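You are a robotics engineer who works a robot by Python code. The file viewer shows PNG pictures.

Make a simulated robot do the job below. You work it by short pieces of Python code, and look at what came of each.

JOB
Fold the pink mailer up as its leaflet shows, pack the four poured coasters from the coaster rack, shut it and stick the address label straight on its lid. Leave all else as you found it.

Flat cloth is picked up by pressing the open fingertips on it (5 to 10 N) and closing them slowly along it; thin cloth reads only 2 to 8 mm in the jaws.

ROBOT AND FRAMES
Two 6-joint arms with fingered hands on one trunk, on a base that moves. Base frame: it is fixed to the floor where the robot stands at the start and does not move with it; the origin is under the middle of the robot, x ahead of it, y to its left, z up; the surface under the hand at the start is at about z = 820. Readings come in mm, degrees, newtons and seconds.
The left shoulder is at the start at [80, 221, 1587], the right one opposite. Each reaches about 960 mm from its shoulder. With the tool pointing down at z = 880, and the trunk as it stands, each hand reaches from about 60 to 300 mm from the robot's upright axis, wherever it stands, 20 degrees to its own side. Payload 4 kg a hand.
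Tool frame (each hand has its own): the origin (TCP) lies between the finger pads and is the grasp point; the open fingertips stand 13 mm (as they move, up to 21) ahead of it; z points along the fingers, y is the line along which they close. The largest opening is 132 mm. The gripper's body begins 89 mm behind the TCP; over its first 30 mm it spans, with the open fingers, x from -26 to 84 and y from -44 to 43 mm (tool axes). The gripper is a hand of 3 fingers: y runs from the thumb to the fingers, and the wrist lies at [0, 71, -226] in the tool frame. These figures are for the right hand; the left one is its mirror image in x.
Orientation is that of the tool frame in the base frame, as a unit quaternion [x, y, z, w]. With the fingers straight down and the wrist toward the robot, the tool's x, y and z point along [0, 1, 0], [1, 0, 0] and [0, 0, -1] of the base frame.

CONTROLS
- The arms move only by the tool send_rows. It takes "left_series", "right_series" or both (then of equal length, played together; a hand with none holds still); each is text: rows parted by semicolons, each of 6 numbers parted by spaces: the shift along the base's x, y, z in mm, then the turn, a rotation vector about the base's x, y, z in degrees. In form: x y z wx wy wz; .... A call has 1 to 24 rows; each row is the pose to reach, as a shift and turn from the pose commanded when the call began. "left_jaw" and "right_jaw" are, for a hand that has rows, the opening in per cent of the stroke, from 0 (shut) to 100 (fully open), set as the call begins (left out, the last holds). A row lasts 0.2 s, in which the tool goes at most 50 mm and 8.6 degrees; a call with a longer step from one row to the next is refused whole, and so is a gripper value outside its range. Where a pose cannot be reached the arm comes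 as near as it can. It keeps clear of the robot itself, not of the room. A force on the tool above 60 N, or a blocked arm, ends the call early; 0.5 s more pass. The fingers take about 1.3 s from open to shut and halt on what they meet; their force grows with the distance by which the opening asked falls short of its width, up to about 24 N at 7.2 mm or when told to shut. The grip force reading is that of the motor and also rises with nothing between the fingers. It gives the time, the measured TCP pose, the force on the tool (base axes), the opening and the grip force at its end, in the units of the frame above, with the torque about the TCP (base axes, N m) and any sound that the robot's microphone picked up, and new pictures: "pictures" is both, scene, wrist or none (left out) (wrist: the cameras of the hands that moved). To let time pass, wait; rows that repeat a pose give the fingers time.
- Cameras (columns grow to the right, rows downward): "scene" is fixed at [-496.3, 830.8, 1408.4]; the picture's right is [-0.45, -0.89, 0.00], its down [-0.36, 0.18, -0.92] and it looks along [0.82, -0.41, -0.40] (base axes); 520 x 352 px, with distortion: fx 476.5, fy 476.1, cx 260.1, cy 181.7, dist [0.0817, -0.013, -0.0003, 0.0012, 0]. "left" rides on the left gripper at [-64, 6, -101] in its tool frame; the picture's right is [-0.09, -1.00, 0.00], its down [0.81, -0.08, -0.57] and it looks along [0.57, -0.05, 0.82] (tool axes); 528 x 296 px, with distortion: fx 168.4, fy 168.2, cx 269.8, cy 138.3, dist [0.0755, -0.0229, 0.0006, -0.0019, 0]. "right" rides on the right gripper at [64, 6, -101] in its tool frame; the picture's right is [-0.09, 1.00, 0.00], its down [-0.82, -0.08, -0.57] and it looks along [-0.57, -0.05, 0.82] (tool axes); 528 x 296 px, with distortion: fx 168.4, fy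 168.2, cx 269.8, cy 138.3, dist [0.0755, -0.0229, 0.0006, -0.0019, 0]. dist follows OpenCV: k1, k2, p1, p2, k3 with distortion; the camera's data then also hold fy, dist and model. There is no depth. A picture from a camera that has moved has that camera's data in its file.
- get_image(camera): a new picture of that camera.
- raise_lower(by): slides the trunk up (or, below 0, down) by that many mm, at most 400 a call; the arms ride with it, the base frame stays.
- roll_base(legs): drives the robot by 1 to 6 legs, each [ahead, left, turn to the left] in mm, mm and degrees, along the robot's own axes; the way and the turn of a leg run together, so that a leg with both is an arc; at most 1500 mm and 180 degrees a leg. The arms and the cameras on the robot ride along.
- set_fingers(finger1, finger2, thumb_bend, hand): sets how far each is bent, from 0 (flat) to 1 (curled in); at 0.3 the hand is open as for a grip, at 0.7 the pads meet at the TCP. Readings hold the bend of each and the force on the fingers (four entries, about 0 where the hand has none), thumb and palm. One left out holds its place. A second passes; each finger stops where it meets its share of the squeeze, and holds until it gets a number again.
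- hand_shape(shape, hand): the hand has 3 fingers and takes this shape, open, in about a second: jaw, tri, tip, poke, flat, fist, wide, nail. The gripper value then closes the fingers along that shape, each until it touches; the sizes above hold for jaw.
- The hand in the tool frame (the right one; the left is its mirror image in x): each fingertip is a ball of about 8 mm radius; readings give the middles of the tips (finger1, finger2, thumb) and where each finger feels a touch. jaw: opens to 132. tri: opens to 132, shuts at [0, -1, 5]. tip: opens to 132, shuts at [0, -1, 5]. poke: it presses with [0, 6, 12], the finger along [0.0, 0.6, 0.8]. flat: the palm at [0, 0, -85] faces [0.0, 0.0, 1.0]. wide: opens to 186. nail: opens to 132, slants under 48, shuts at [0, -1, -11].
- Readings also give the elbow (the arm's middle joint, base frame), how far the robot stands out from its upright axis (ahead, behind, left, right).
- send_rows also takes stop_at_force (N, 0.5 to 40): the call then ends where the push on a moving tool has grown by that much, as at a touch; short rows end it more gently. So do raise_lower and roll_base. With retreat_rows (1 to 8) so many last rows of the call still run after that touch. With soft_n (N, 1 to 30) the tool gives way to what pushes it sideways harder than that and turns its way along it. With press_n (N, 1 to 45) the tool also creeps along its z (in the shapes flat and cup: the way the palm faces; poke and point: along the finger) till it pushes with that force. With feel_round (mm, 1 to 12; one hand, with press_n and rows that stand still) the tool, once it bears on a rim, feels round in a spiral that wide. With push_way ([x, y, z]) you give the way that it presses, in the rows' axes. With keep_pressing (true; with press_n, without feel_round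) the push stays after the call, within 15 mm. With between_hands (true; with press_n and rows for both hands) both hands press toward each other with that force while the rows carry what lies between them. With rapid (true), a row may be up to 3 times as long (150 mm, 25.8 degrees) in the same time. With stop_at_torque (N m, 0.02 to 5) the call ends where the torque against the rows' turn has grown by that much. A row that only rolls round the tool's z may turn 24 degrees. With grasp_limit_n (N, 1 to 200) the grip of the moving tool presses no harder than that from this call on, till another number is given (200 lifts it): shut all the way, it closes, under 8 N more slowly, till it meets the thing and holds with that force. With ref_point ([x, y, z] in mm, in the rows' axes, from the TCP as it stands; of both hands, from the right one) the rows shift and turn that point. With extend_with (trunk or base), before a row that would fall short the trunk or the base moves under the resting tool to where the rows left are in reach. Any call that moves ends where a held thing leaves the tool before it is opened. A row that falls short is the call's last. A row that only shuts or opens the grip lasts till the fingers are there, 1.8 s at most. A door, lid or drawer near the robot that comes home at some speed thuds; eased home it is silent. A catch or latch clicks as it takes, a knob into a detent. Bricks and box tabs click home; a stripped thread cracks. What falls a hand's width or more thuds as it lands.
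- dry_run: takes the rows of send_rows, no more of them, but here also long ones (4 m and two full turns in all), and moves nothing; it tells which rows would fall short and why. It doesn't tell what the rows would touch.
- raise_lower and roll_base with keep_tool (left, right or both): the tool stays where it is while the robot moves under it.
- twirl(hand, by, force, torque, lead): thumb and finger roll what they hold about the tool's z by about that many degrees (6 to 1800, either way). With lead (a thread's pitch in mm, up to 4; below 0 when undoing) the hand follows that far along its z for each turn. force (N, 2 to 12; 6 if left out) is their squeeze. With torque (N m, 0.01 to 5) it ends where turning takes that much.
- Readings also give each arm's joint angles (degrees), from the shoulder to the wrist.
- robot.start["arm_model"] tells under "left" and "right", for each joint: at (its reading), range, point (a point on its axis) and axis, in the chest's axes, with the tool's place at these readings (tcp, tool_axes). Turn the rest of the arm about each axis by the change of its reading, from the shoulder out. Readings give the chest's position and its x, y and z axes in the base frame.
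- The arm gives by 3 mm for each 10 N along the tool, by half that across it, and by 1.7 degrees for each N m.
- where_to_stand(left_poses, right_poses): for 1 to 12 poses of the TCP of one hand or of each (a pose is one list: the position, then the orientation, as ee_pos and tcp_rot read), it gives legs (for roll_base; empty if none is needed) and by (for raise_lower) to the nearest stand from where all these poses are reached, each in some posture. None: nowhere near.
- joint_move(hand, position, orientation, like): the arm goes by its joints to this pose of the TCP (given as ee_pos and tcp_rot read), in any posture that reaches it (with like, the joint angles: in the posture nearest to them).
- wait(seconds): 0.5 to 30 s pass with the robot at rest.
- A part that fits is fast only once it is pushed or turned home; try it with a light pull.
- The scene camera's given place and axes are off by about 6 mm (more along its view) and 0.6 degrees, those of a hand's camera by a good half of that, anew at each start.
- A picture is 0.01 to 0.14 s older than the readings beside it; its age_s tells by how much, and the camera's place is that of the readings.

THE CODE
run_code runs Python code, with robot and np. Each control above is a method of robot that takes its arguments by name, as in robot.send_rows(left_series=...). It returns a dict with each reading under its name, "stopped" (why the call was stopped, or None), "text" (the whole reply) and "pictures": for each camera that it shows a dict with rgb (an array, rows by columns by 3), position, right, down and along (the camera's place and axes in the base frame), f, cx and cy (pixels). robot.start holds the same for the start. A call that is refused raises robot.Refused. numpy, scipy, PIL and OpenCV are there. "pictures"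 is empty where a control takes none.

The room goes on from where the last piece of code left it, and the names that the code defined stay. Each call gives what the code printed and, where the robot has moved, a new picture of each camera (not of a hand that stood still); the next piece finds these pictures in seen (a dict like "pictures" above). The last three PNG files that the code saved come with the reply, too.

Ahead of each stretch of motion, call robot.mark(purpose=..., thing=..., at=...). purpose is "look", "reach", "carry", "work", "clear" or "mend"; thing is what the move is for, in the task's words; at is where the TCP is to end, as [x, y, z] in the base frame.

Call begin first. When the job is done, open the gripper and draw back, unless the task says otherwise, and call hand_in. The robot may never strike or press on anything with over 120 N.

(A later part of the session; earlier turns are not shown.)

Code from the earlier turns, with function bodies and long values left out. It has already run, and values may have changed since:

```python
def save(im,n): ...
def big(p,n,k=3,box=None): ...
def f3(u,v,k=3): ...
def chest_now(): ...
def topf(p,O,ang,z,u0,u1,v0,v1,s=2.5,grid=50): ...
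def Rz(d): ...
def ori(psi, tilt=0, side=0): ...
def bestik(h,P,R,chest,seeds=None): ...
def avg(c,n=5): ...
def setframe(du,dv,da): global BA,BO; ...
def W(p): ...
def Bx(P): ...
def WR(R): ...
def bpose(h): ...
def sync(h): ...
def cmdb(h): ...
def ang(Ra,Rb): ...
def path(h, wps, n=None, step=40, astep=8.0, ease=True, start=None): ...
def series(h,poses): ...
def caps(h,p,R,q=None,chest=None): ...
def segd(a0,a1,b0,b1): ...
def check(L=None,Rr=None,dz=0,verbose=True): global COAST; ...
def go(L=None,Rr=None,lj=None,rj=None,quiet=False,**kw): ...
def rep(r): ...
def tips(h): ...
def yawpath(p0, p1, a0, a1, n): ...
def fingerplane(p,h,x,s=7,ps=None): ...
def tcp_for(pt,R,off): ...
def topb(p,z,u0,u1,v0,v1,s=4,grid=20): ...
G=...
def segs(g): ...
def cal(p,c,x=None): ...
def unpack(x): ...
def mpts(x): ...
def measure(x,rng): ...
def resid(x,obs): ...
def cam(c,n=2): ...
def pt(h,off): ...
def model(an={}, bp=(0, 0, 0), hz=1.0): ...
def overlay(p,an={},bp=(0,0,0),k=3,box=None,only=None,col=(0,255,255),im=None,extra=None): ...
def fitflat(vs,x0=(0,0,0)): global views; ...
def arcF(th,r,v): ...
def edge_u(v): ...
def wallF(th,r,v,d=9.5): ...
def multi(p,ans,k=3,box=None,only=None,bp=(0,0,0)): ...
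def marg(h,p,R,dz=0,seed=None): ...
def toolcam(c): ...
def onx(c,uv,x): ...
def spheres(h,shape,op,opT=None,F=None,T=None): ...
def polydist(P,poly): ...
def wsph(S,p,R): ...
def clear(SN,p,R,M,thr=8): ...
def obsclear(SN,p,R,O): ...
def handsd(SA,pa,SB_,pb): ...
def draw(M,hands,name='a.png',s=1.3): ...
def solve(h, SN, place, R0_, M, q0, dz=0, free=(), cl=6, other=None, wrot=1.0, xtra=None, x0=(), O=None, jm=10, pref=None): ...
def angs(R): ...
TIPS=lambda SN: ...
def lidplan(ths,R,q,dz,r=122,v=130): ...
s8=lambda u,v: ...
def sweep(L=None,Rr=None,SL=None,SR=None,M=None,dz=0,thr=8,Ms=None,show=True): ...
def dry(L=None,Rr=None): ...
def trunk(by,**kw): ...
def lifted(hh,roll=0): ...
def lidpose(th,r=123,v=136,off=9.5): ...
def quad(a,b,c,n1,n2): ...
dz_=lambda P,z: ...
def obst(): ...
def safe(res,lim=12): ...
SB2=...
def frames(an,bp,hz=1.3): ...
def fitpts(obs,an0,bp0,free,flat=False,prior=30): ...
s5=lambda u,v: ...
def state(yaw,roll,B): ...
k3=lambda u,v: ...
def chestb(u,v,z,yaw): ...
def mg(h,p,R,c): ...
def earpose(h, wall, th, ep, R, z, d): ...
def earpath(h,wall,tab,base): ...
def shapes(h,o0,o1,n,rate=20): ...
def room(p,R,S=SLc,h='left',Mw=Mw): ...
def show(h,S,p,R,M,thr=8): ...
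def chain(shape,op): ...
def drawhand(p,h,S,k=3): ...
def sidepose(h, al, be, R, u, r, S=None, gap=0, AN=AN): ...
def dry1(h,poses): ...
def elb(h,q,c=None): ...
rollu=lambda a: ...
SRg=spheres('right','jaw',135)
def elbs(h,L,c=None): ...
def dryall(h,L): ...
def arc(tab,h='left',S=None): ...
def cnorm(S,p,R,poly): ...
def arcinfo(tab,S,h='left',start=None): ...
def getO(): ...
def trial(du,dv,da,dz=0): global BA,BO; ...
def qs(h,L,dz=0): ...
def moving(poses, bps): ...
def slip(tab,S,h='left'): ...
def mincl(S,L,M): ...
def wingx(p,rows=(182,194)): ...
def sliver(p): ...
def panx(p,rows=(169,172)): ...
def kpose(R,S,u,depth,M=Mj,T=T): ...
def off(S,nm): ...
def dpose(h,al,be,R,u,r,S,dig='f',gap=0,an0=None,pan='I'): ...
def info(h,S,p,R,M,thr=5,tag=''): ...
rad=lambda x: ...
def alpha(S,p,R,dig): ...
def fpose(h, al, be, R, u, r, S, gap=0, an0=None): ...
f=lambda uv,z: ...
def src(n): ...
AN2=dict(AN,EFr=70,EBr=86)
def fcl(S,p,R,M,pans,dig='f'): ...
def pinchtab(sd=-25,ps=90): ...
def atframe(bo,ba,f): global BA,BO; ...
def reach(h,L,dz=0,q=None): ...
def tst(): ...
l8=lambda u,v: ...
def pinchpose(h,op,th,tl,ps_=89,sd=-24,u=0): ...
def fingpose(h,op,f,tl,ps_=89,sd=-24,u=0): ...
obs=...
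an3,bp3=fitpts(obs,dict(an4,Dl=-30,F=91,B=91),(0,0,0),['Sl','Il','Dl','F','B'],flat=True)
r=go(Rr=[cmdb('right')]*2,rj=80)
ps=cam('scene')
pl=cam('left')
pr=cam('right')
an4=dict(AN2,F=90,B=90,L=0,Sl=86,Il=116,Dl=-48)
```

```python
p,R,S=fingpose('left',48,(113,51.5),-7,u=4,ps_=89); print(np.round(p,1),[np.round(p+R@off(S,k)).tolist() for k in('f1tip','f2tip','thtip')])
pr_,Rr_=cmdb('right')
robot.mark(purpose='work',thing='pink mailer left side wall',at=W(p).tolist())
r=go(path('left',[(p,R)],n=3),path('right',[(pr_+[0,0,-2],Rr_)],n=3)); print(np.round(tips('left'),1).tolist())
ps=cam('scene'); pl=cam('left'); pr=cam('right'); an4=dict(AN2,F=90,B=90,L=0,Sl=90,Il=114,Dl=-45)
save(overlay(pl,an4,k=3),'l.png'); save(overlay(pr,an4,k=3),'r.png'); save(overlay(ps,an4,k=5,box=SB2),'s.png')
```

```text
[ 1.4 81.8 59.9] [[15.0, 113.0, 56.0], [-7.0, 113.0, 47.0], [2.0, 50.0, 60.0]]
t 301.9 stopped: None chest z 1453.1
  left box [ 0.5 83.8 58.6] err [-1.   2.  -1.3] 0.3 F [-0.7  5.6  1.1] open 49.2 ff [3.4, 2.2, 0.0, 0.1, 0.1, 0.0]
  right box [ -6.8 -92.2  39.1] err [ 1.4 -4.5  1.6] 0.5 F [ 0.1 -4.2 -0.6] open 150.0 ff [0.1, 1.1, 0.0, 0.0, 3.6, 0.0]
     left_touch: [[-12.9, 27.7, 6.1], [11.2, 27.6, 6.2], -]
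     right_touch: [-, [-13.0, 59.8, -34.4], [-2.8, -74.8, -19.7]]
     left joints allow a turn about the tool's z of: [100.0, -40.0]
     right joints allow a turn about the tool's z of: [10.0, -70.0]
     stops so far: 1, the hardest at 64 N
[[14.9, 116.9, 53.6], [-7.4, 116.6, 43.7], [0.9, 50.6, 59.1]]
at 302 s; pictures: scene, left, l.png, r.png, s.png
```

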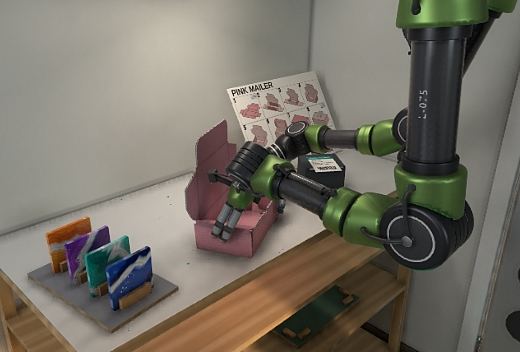

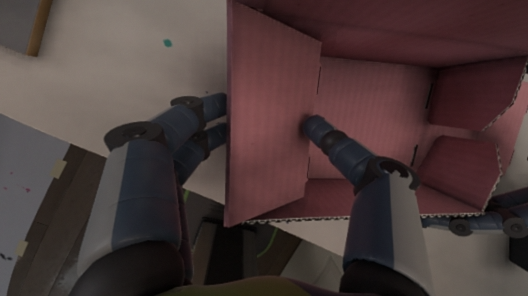

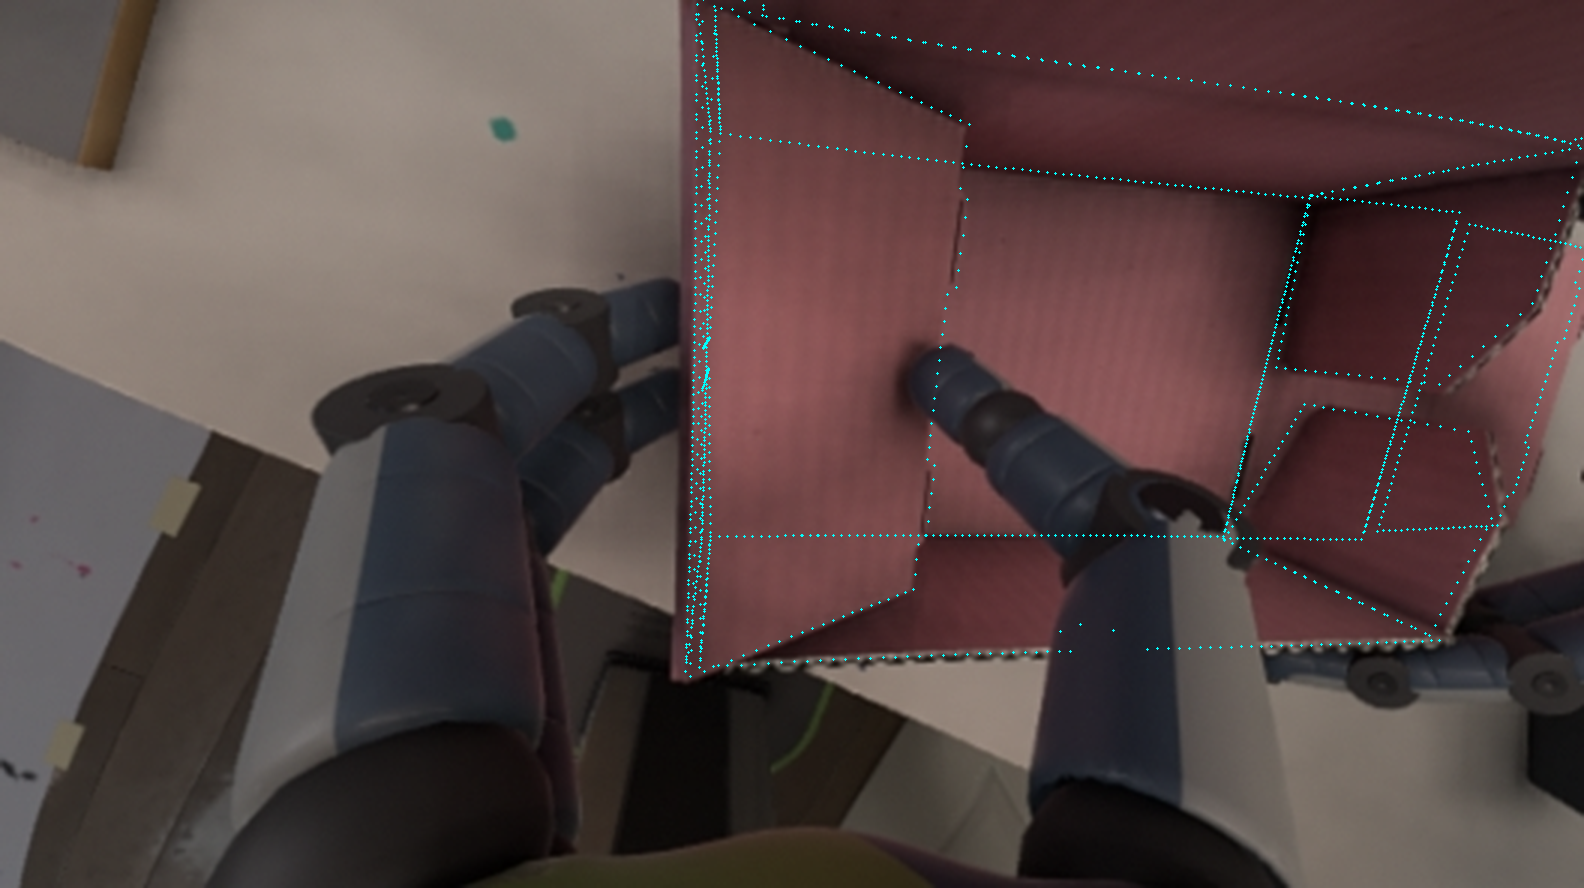

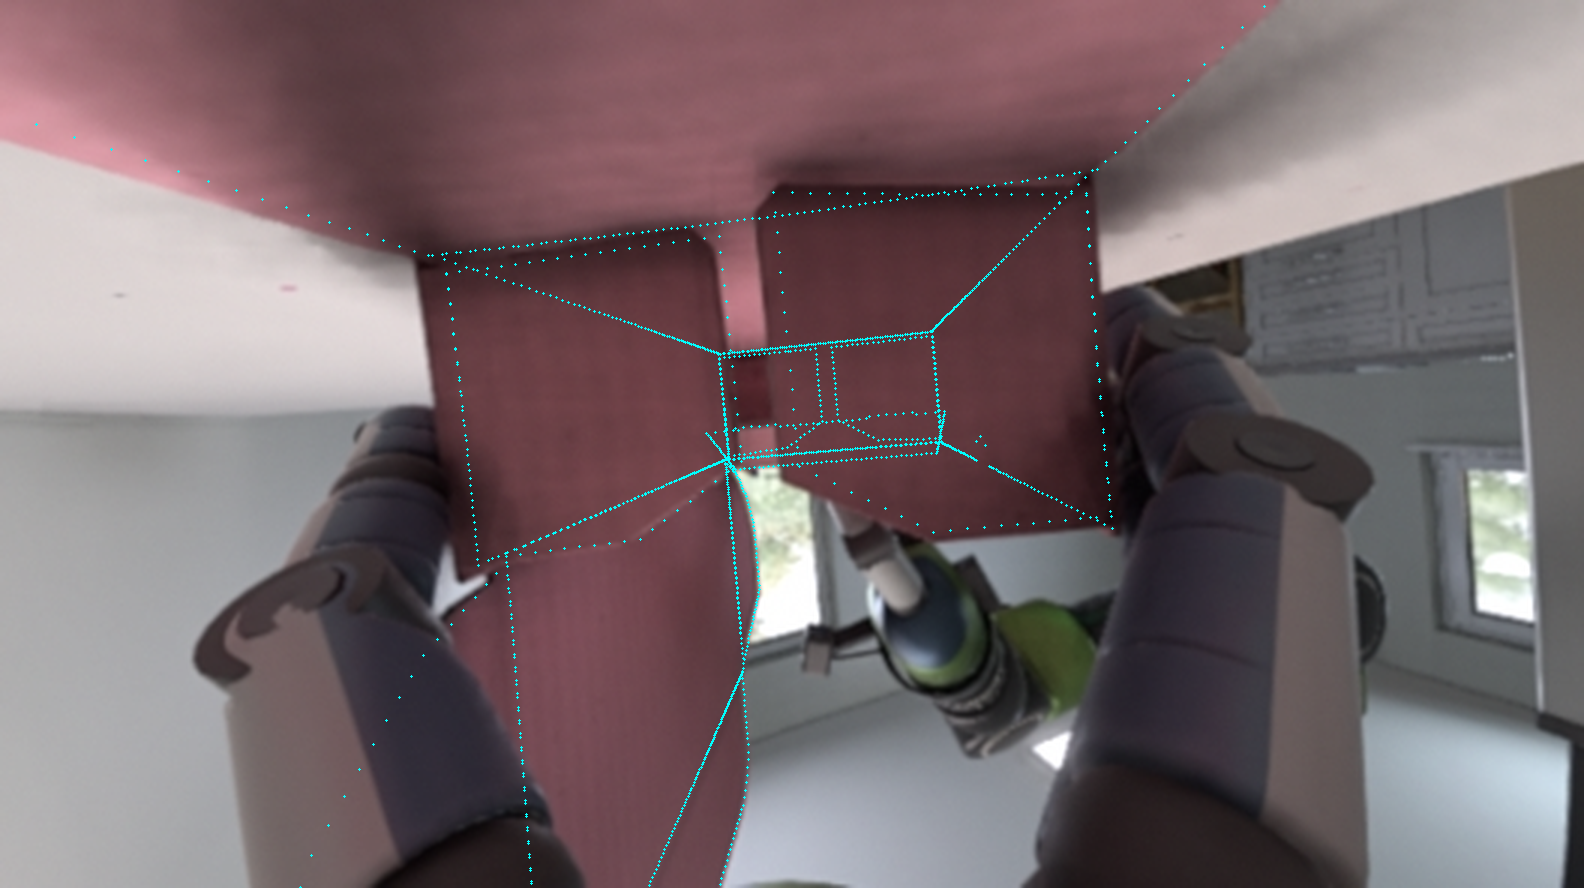

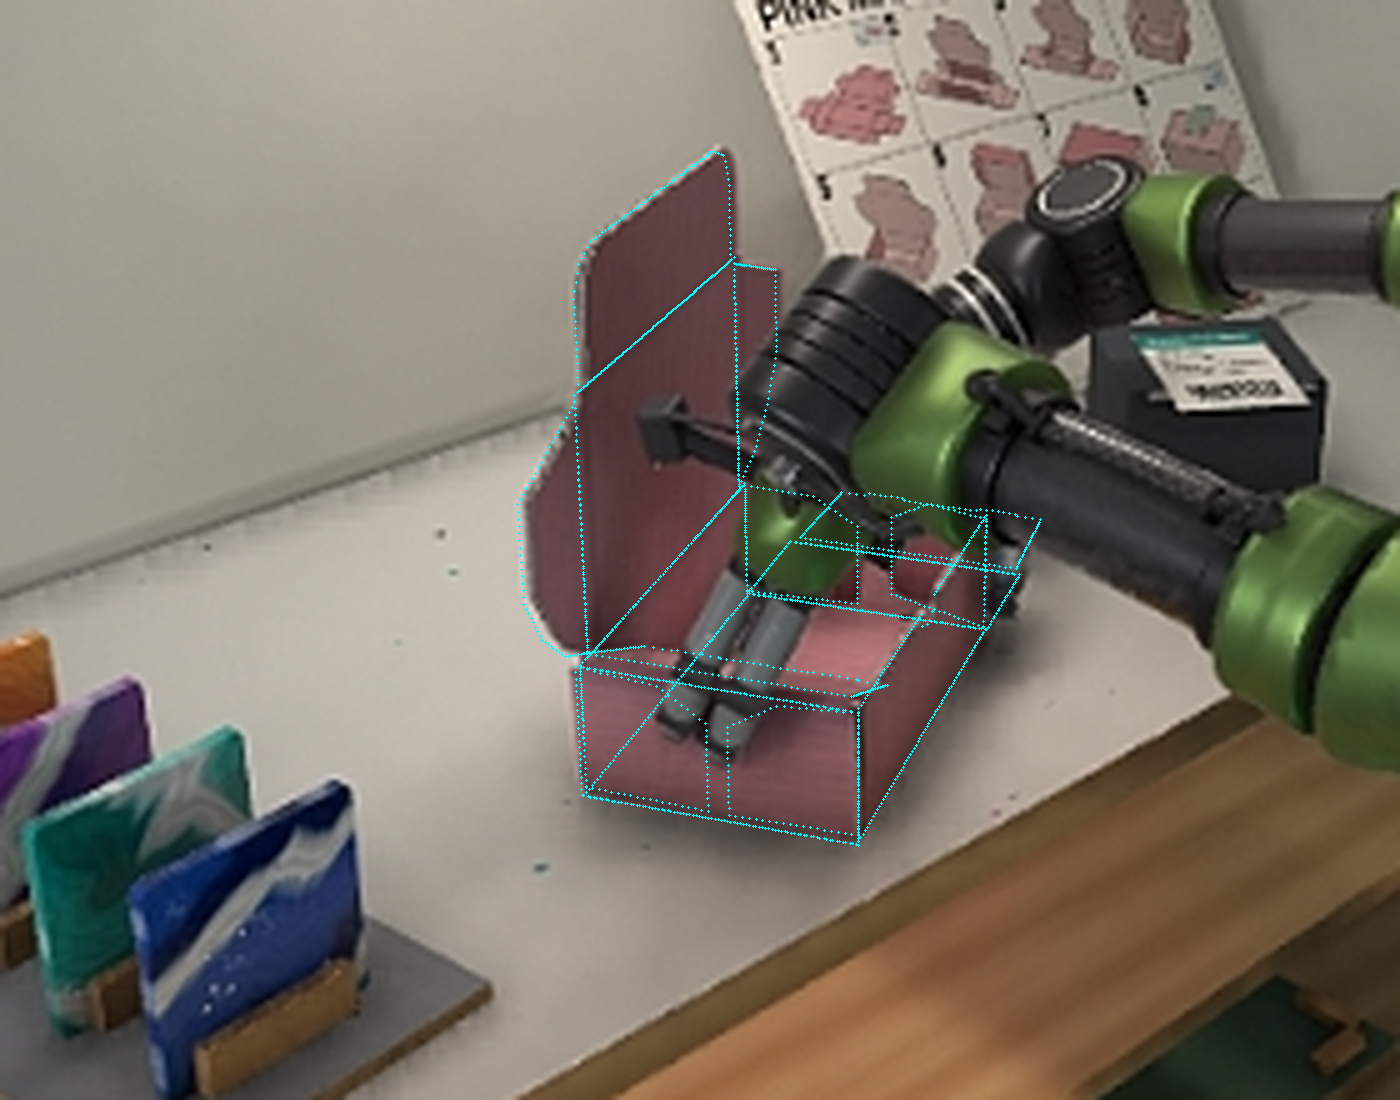

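```python
setframe(0,-1,0); O=getO(); ch=chest_now(); S48=spheres('left','jaw',48)
wp=[fingpose('left',48,f,tl,ps_=ps_,sd=sd,u=u)[:2] for f,tl,ps_,sd,u in[((126,52),-17,89,-23,3),((140,55),-24,89,-20,-2),((150,70),-24,90,-12,-18),((146,82),-21,90,-5,-32)]]
L1=path('left',wp,n=7)
Ms=[model(dict(AN2,F=90,B=90,Sl=a_,Il=b_,Dl=-42)) for a_,b_ in[(82,110),(74,108),(72,104),(72,102)]]
sweep(L1,None,S48,SRg,None,Ms=Ms,thr=10); d_=dryall('left',L1); print(d_,elbs('left',L1))
p,R,S=fingpose('left',48,(100,73),-20,ps_=90,sd=-4,u=-34); info('left',S48,p,R,model(dict(AN2,F=90,B=90,Sl=90,Il=160,Dl=-20)),thr=15); print(dryall('left',[(p,R)]),elbs('left',L1+[(p,R)])[-1])
```

```text
7 rows {'l f23-EFl': (6.0, 0), 'l f2tip-EFl': (2.4, 0), 'l f1tip-EBl': (4.2, 0), 'l f2tip-EBl': (7.8, 0), 'l f13-EBl': (9.0, 0), 'l f23-Sl': (-4.6, 1), 'l f22-Sl': (-0.5, 1), 'l f12-Sl': (2.9, 1), 'l f13-Sl': (-4.9, 1), 'l f2tip-Sl': (-6.9, 1), 'l f1tip-Sl': (-7.2, 1), 'l f23-Pl': (0.3, 1), 'l f22-Pl': (-0.5, 1), 'l f12-Pl': (1.0, 1), 'l f13-Pl': (-3.9, 1), 'l f1tip-Pl': (0.5, 2), 'l f23-Il': (6.0, 1), 'l f22-Il': (2.4, 1), 'l f12-Il': (1.0, 1), 'l thtip-Il': (-9.3, 1), 'l f13-Il': (-0.1, 1), 'l th2-Il': (5.0, 1), 'l f1tip-Il': (6.1, 2), 'l th3-Il': (-4.5, 1), 'r J7': (14.0, 0), 'l f2tip-Pl': (6.9, 3), 'l f2tip-Il': (8.0, 5)}
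  end q {'left': [10, -11, 111, 59, -85, 100], 'right': [4, 11, 67, 67, -61, 158]}
every row is in reach [(22, 223), (17, 219), (15, 214), (17, 210), (24, 209), (32, 211), (42, 214)]
 [-34, 72, 89] [90, -20, -4] {'th': [-34, 40, 96], 'f1': [-22, 100, 74], 'f2': [-46, 100, 72]} {'f23-F': 12.1, 'f2tip-F': 11.5, 'f23-EFl': 2.3, 'f22-EFl': 13.6, 'f13-EFl': 6.2, 'f2tip-EFl': -0.5, 'f1tip-EFl': 3.5, 'f23-Sl': -0.5, 'f22-Sl': 9.6, 'f12-Sl': 11.3, 'f13-Sl': 0.8, 'f2tip-Sl': -0.4, 'f1tip-Sl': -0.3, 'f23-Pl': -4.1, 'f22-Pl': 9.1, 'f12-Pl': 10.8, 'f13-Pl': -2.4, 'f2tip-Pl': -6.7, 'f1tip-Pl': -7.0, 'f23-Il': -4.1, 'f22-Il': 9.2, 'f12-Il': 10.9, 'f13-Il': -2.4, 'f2tip-Il': -7.0, 'f1tip-Il': -7.0} {}
every row is in reach (53, 219)
at 302 s; pictures: scene
```

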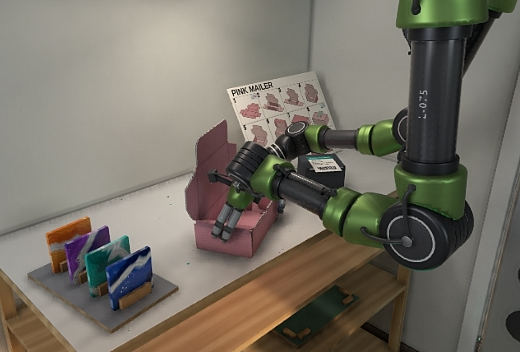

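```python
robot.mark(purpose='reach',thing='pink mailer left wall top fold',at=W(L1[-1][0]).tolist())
r=go(L1); print(np.round(tips('left'),1).tolist())
if r['stopped']: sync('right')
ps=cam('scene'); pl=cam('left'); pr=cam('right'); an4=dict(AN2,F=90,B=90,L=0,Sl=75,Il=104,Dl=-40)
save(overlay(pl,an4,k=3),'l.png'); big(pl,'l2.png',k=7,box=(200,0,400,240)); save(overlay(ps,an4,k=5,box=SB2),'s.png')
```

```text
t 304.0 stopped: None chest z 1453.0
  left box [-32.1 117.4  97.6] err [ 0.3 -0.5 -0.5] 0.2 F [-0.1 -0.4  0.3] open 48.9 ff [0.0, 0.0, 0.0, 0.1, 0.3, 0.0]
  right box [ -8.3 -88.5  38.4] err [-0.  -1.7  0.9] 0.2 F [-0.1 -0.6  1. ] open 150.5 ff [0.1, 0.8, 0.0, 0.0, 0.9, 0.0]
     right_touch: [-, [-13.1, 59.1, -33.3], [-2.1, -76.0, -15.0]]
     left joints allow a turn about the tool's z of: [50.0, -60.0]
     stops so far: 1, the hardest at 64 N
[[-19.4, 146.9, 82.6], [-42.6, 144.0, 80.2], [-32.2, 85.3, 105.8]]
at 304 s; pictures: scene, left, l.png, l2.png, s.png
```

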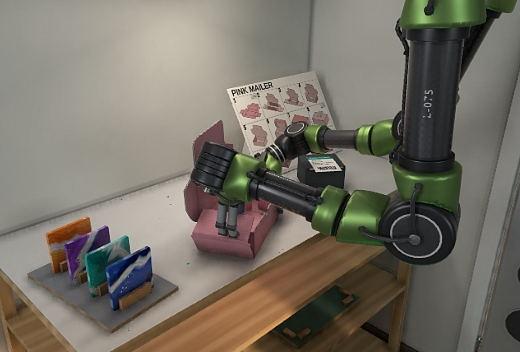

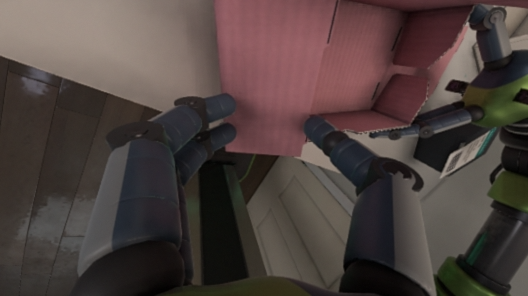

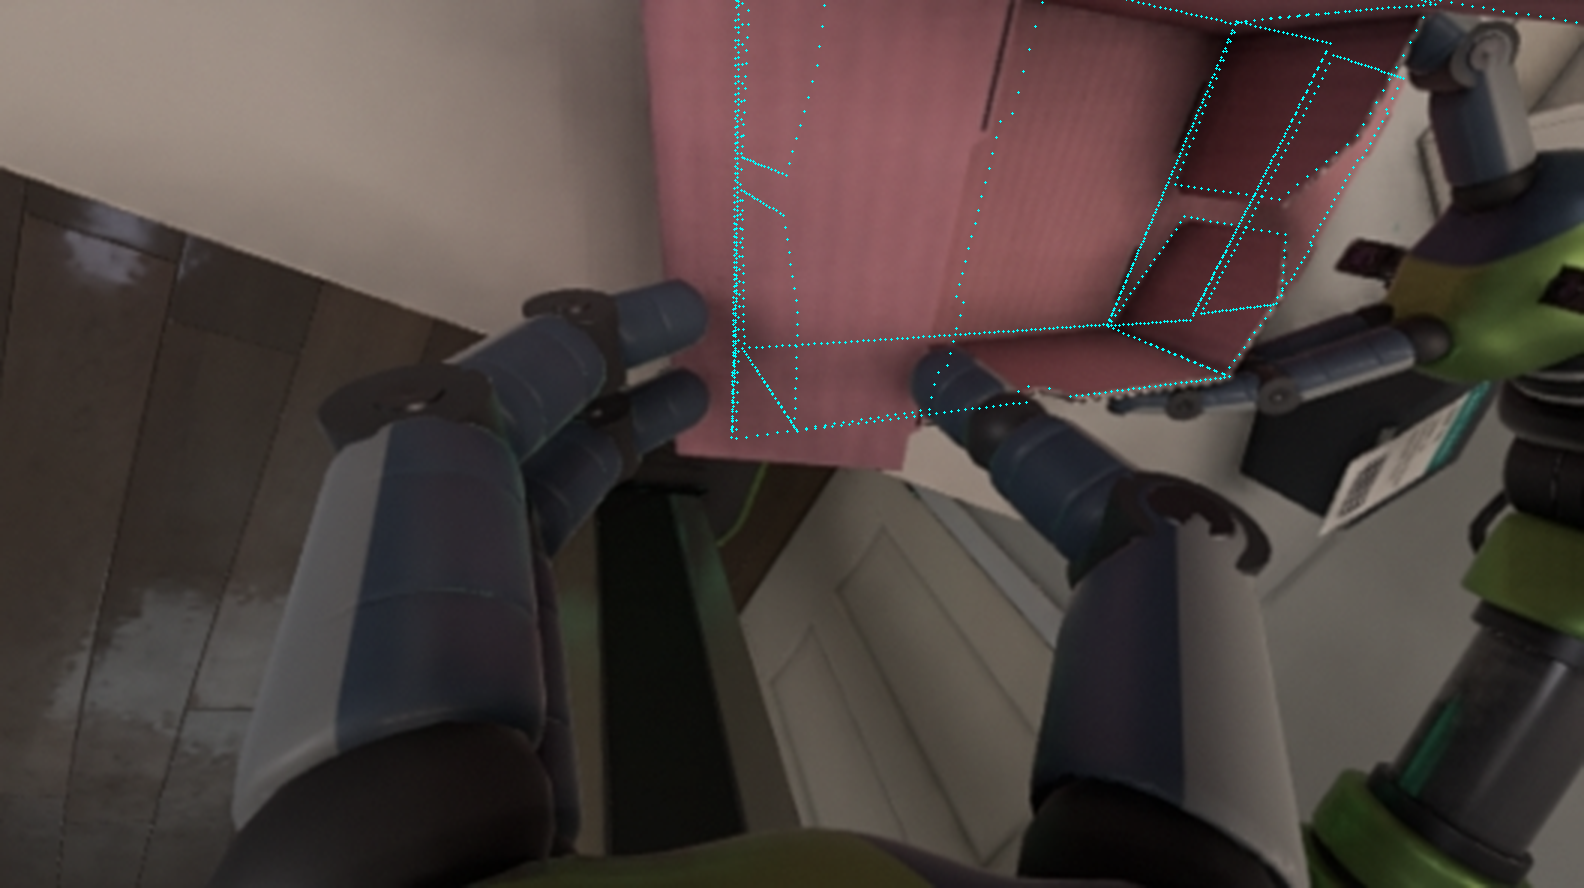

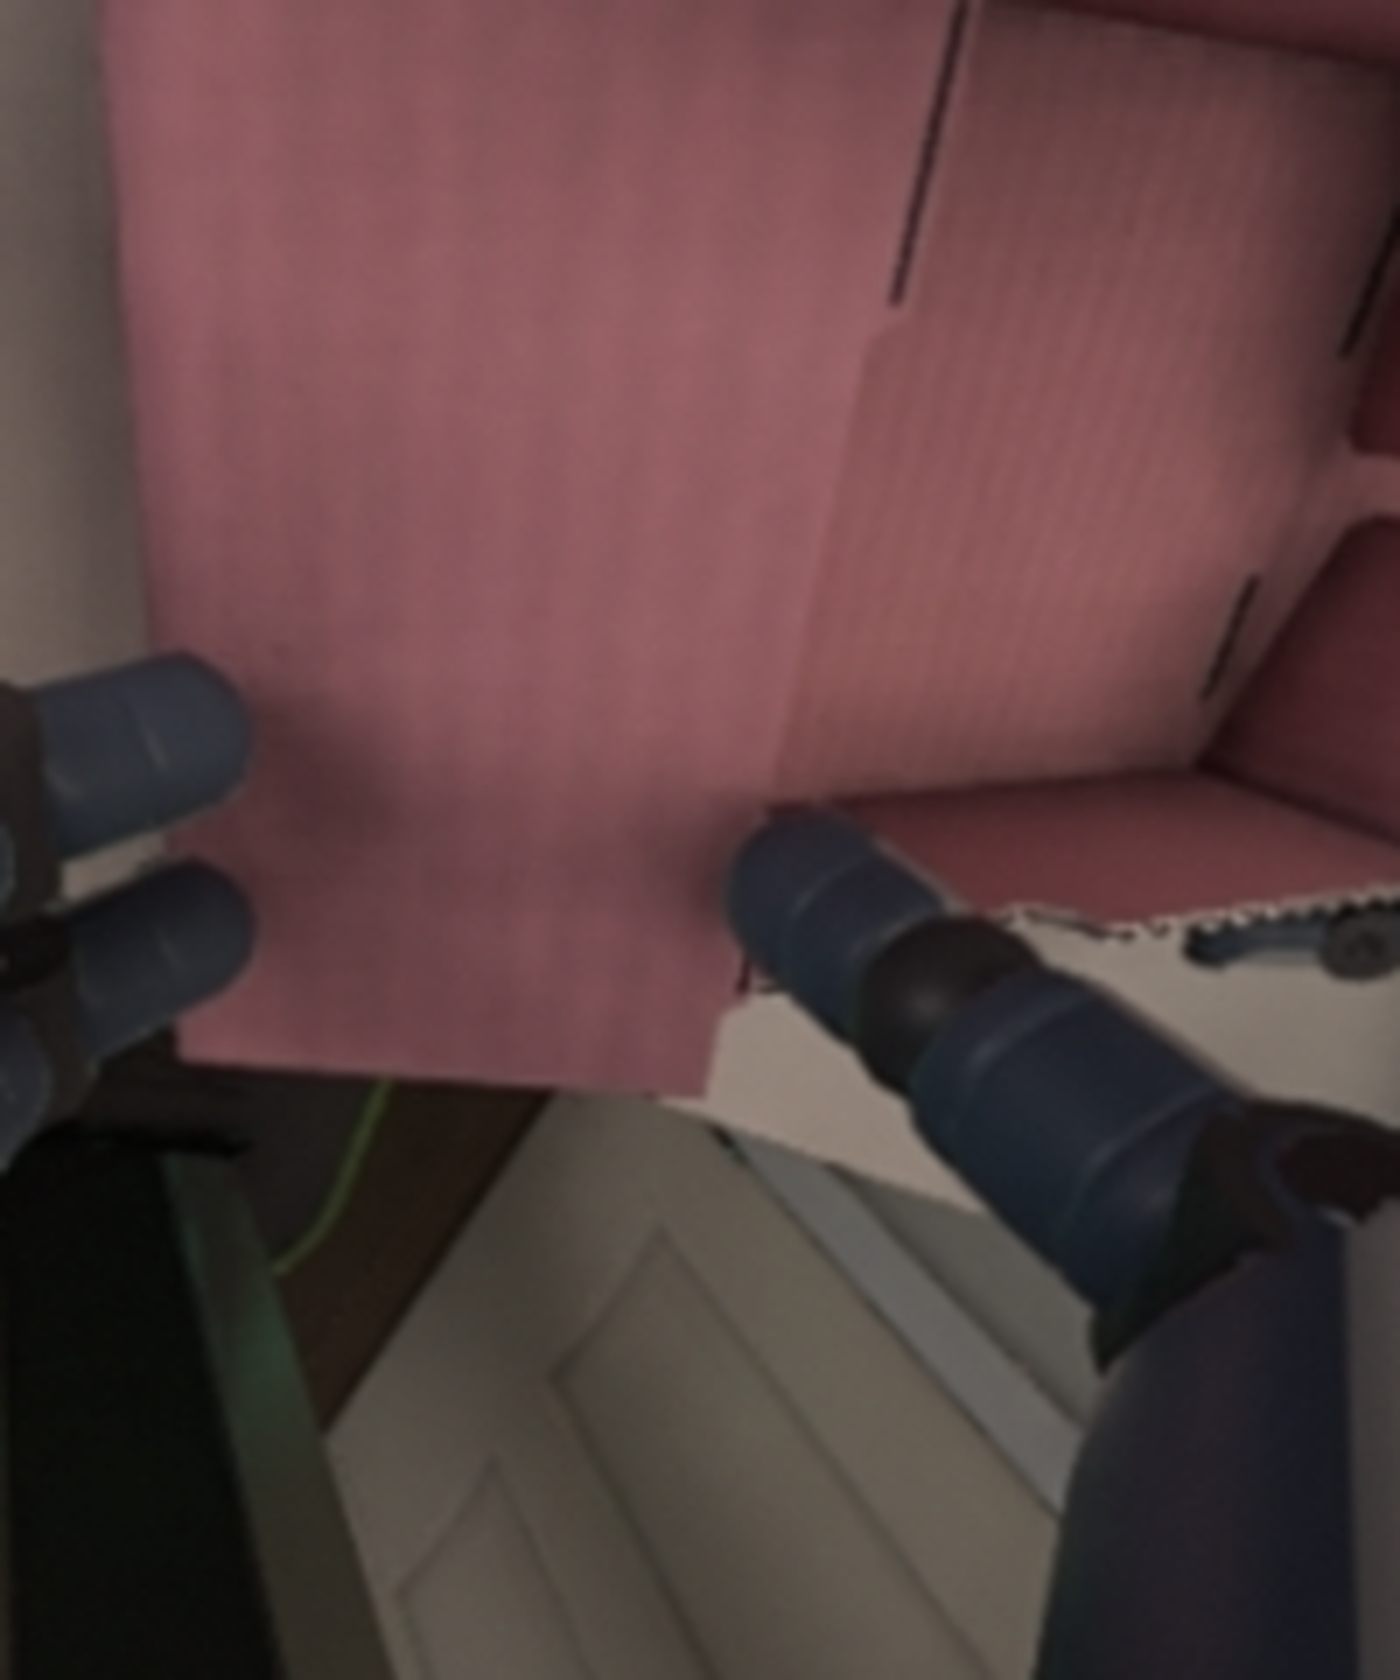

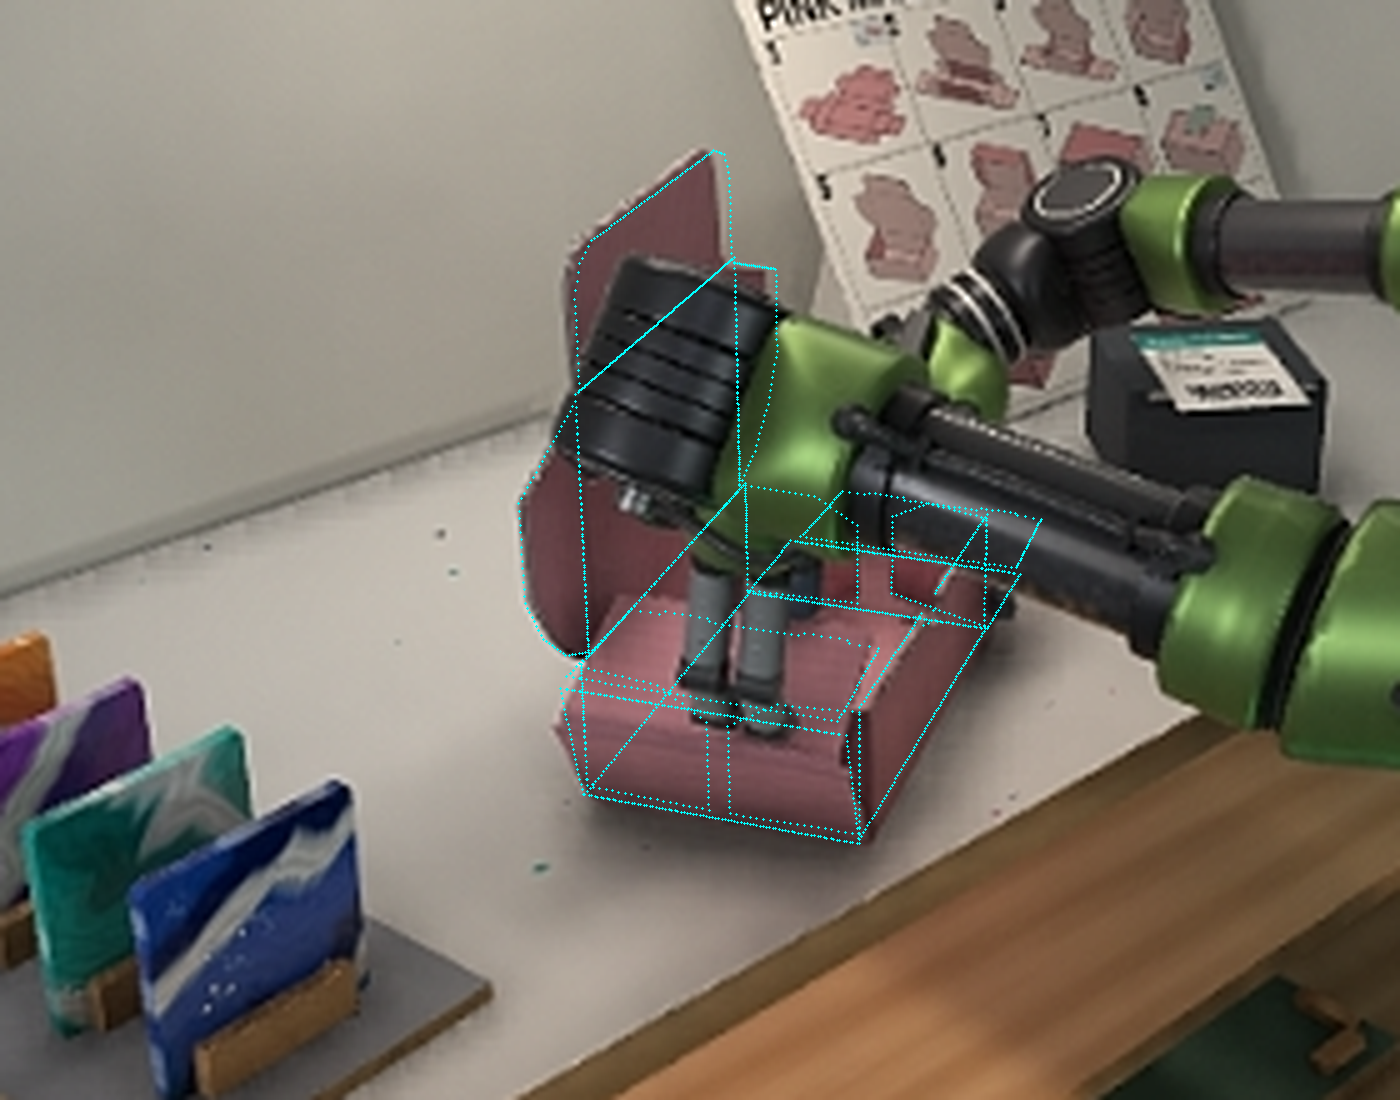

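```python
big(ps,'s.png',k=20,box=(180,205,260,270)); save(overlay(pr,an4,k=3),'r.png')
l7=lambda u,v: f3(u,v,7)+[200,0]
obs=[(pl,l7(180,1058),'Il',-63.7,G['s2']),(pl,l7(704,1096),'Il',-61,G['so']),(pl,l7(868,348),'Il',22,G['so']),(pl,l7(720,1015),'Il',-47,G['so']),
     (ps,s5(866,843),'base',-67.5,108.2),(ps,s5(590,797),'base',67.5,108.2),(ps,s5(555,727),'Sl',67.5,G['s1']),(ps,s5(843,768),'Sl',-67.5,G['s1']),(ps,s5(617,595),'Il',61,G['so']),
     (pl,l7(1205,770),'base',-65.3,-104),(pl,k3(1232,27),'base',65.3,-104),(pl,k3(1228,378),'F',-134.8,-105),(pl,k3(1420,15),'B',133.7,-105),(ps,s5(868,708),'F',-134.8,105)]
an3,bp3=fitpts(obs,dict(an4,Dl=-30,Sl=55,Il=95),(0,0,0),['Sl','Il','Dl','F','B'],flat=True)
an3_,bp3_=fitpts(obs,dict(an4,Dl=-30,Sl=55,Il=95),(0,0,0),['Sl','Il','Dl','F','B'])
save(overlay(pl,an3,bp=bp3,k=3),'l2.png')
```

```text
bp [-3.4  0.9  1.3] {'F': 90.3, 'B': 92.4, 'EFl': 88, 'EBl': 88, 'EFr': 70, 'EBr': 86, 'L': 0, 'Sl': 60.1, 'Il': 91.9, 'Dl': -18.0} err [0.8 1.  1.3 1.  1.1 0.5 0.9 1.2 0.9 4.7 3.2 0.6 1.6 0.6]
bp [-3.2  2.   1.3  1.1 -0.3 -0.2] {'F': 90.7, 'B': 92.6, 'EFl': 88, 'EBl': 88, 'EFr': 70, 'EBr': 86, 'L': 0, 'Sl': 60.5, 'Il': 92.4, 'Dl': -11.7} err [0.5 0.9 1.  1.  0.9 0.2 1.  1.1 1.  4.5 2.4 1.  2.8 0.3]
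at 304 s; pictures: s.png, r.png, l2.png
```

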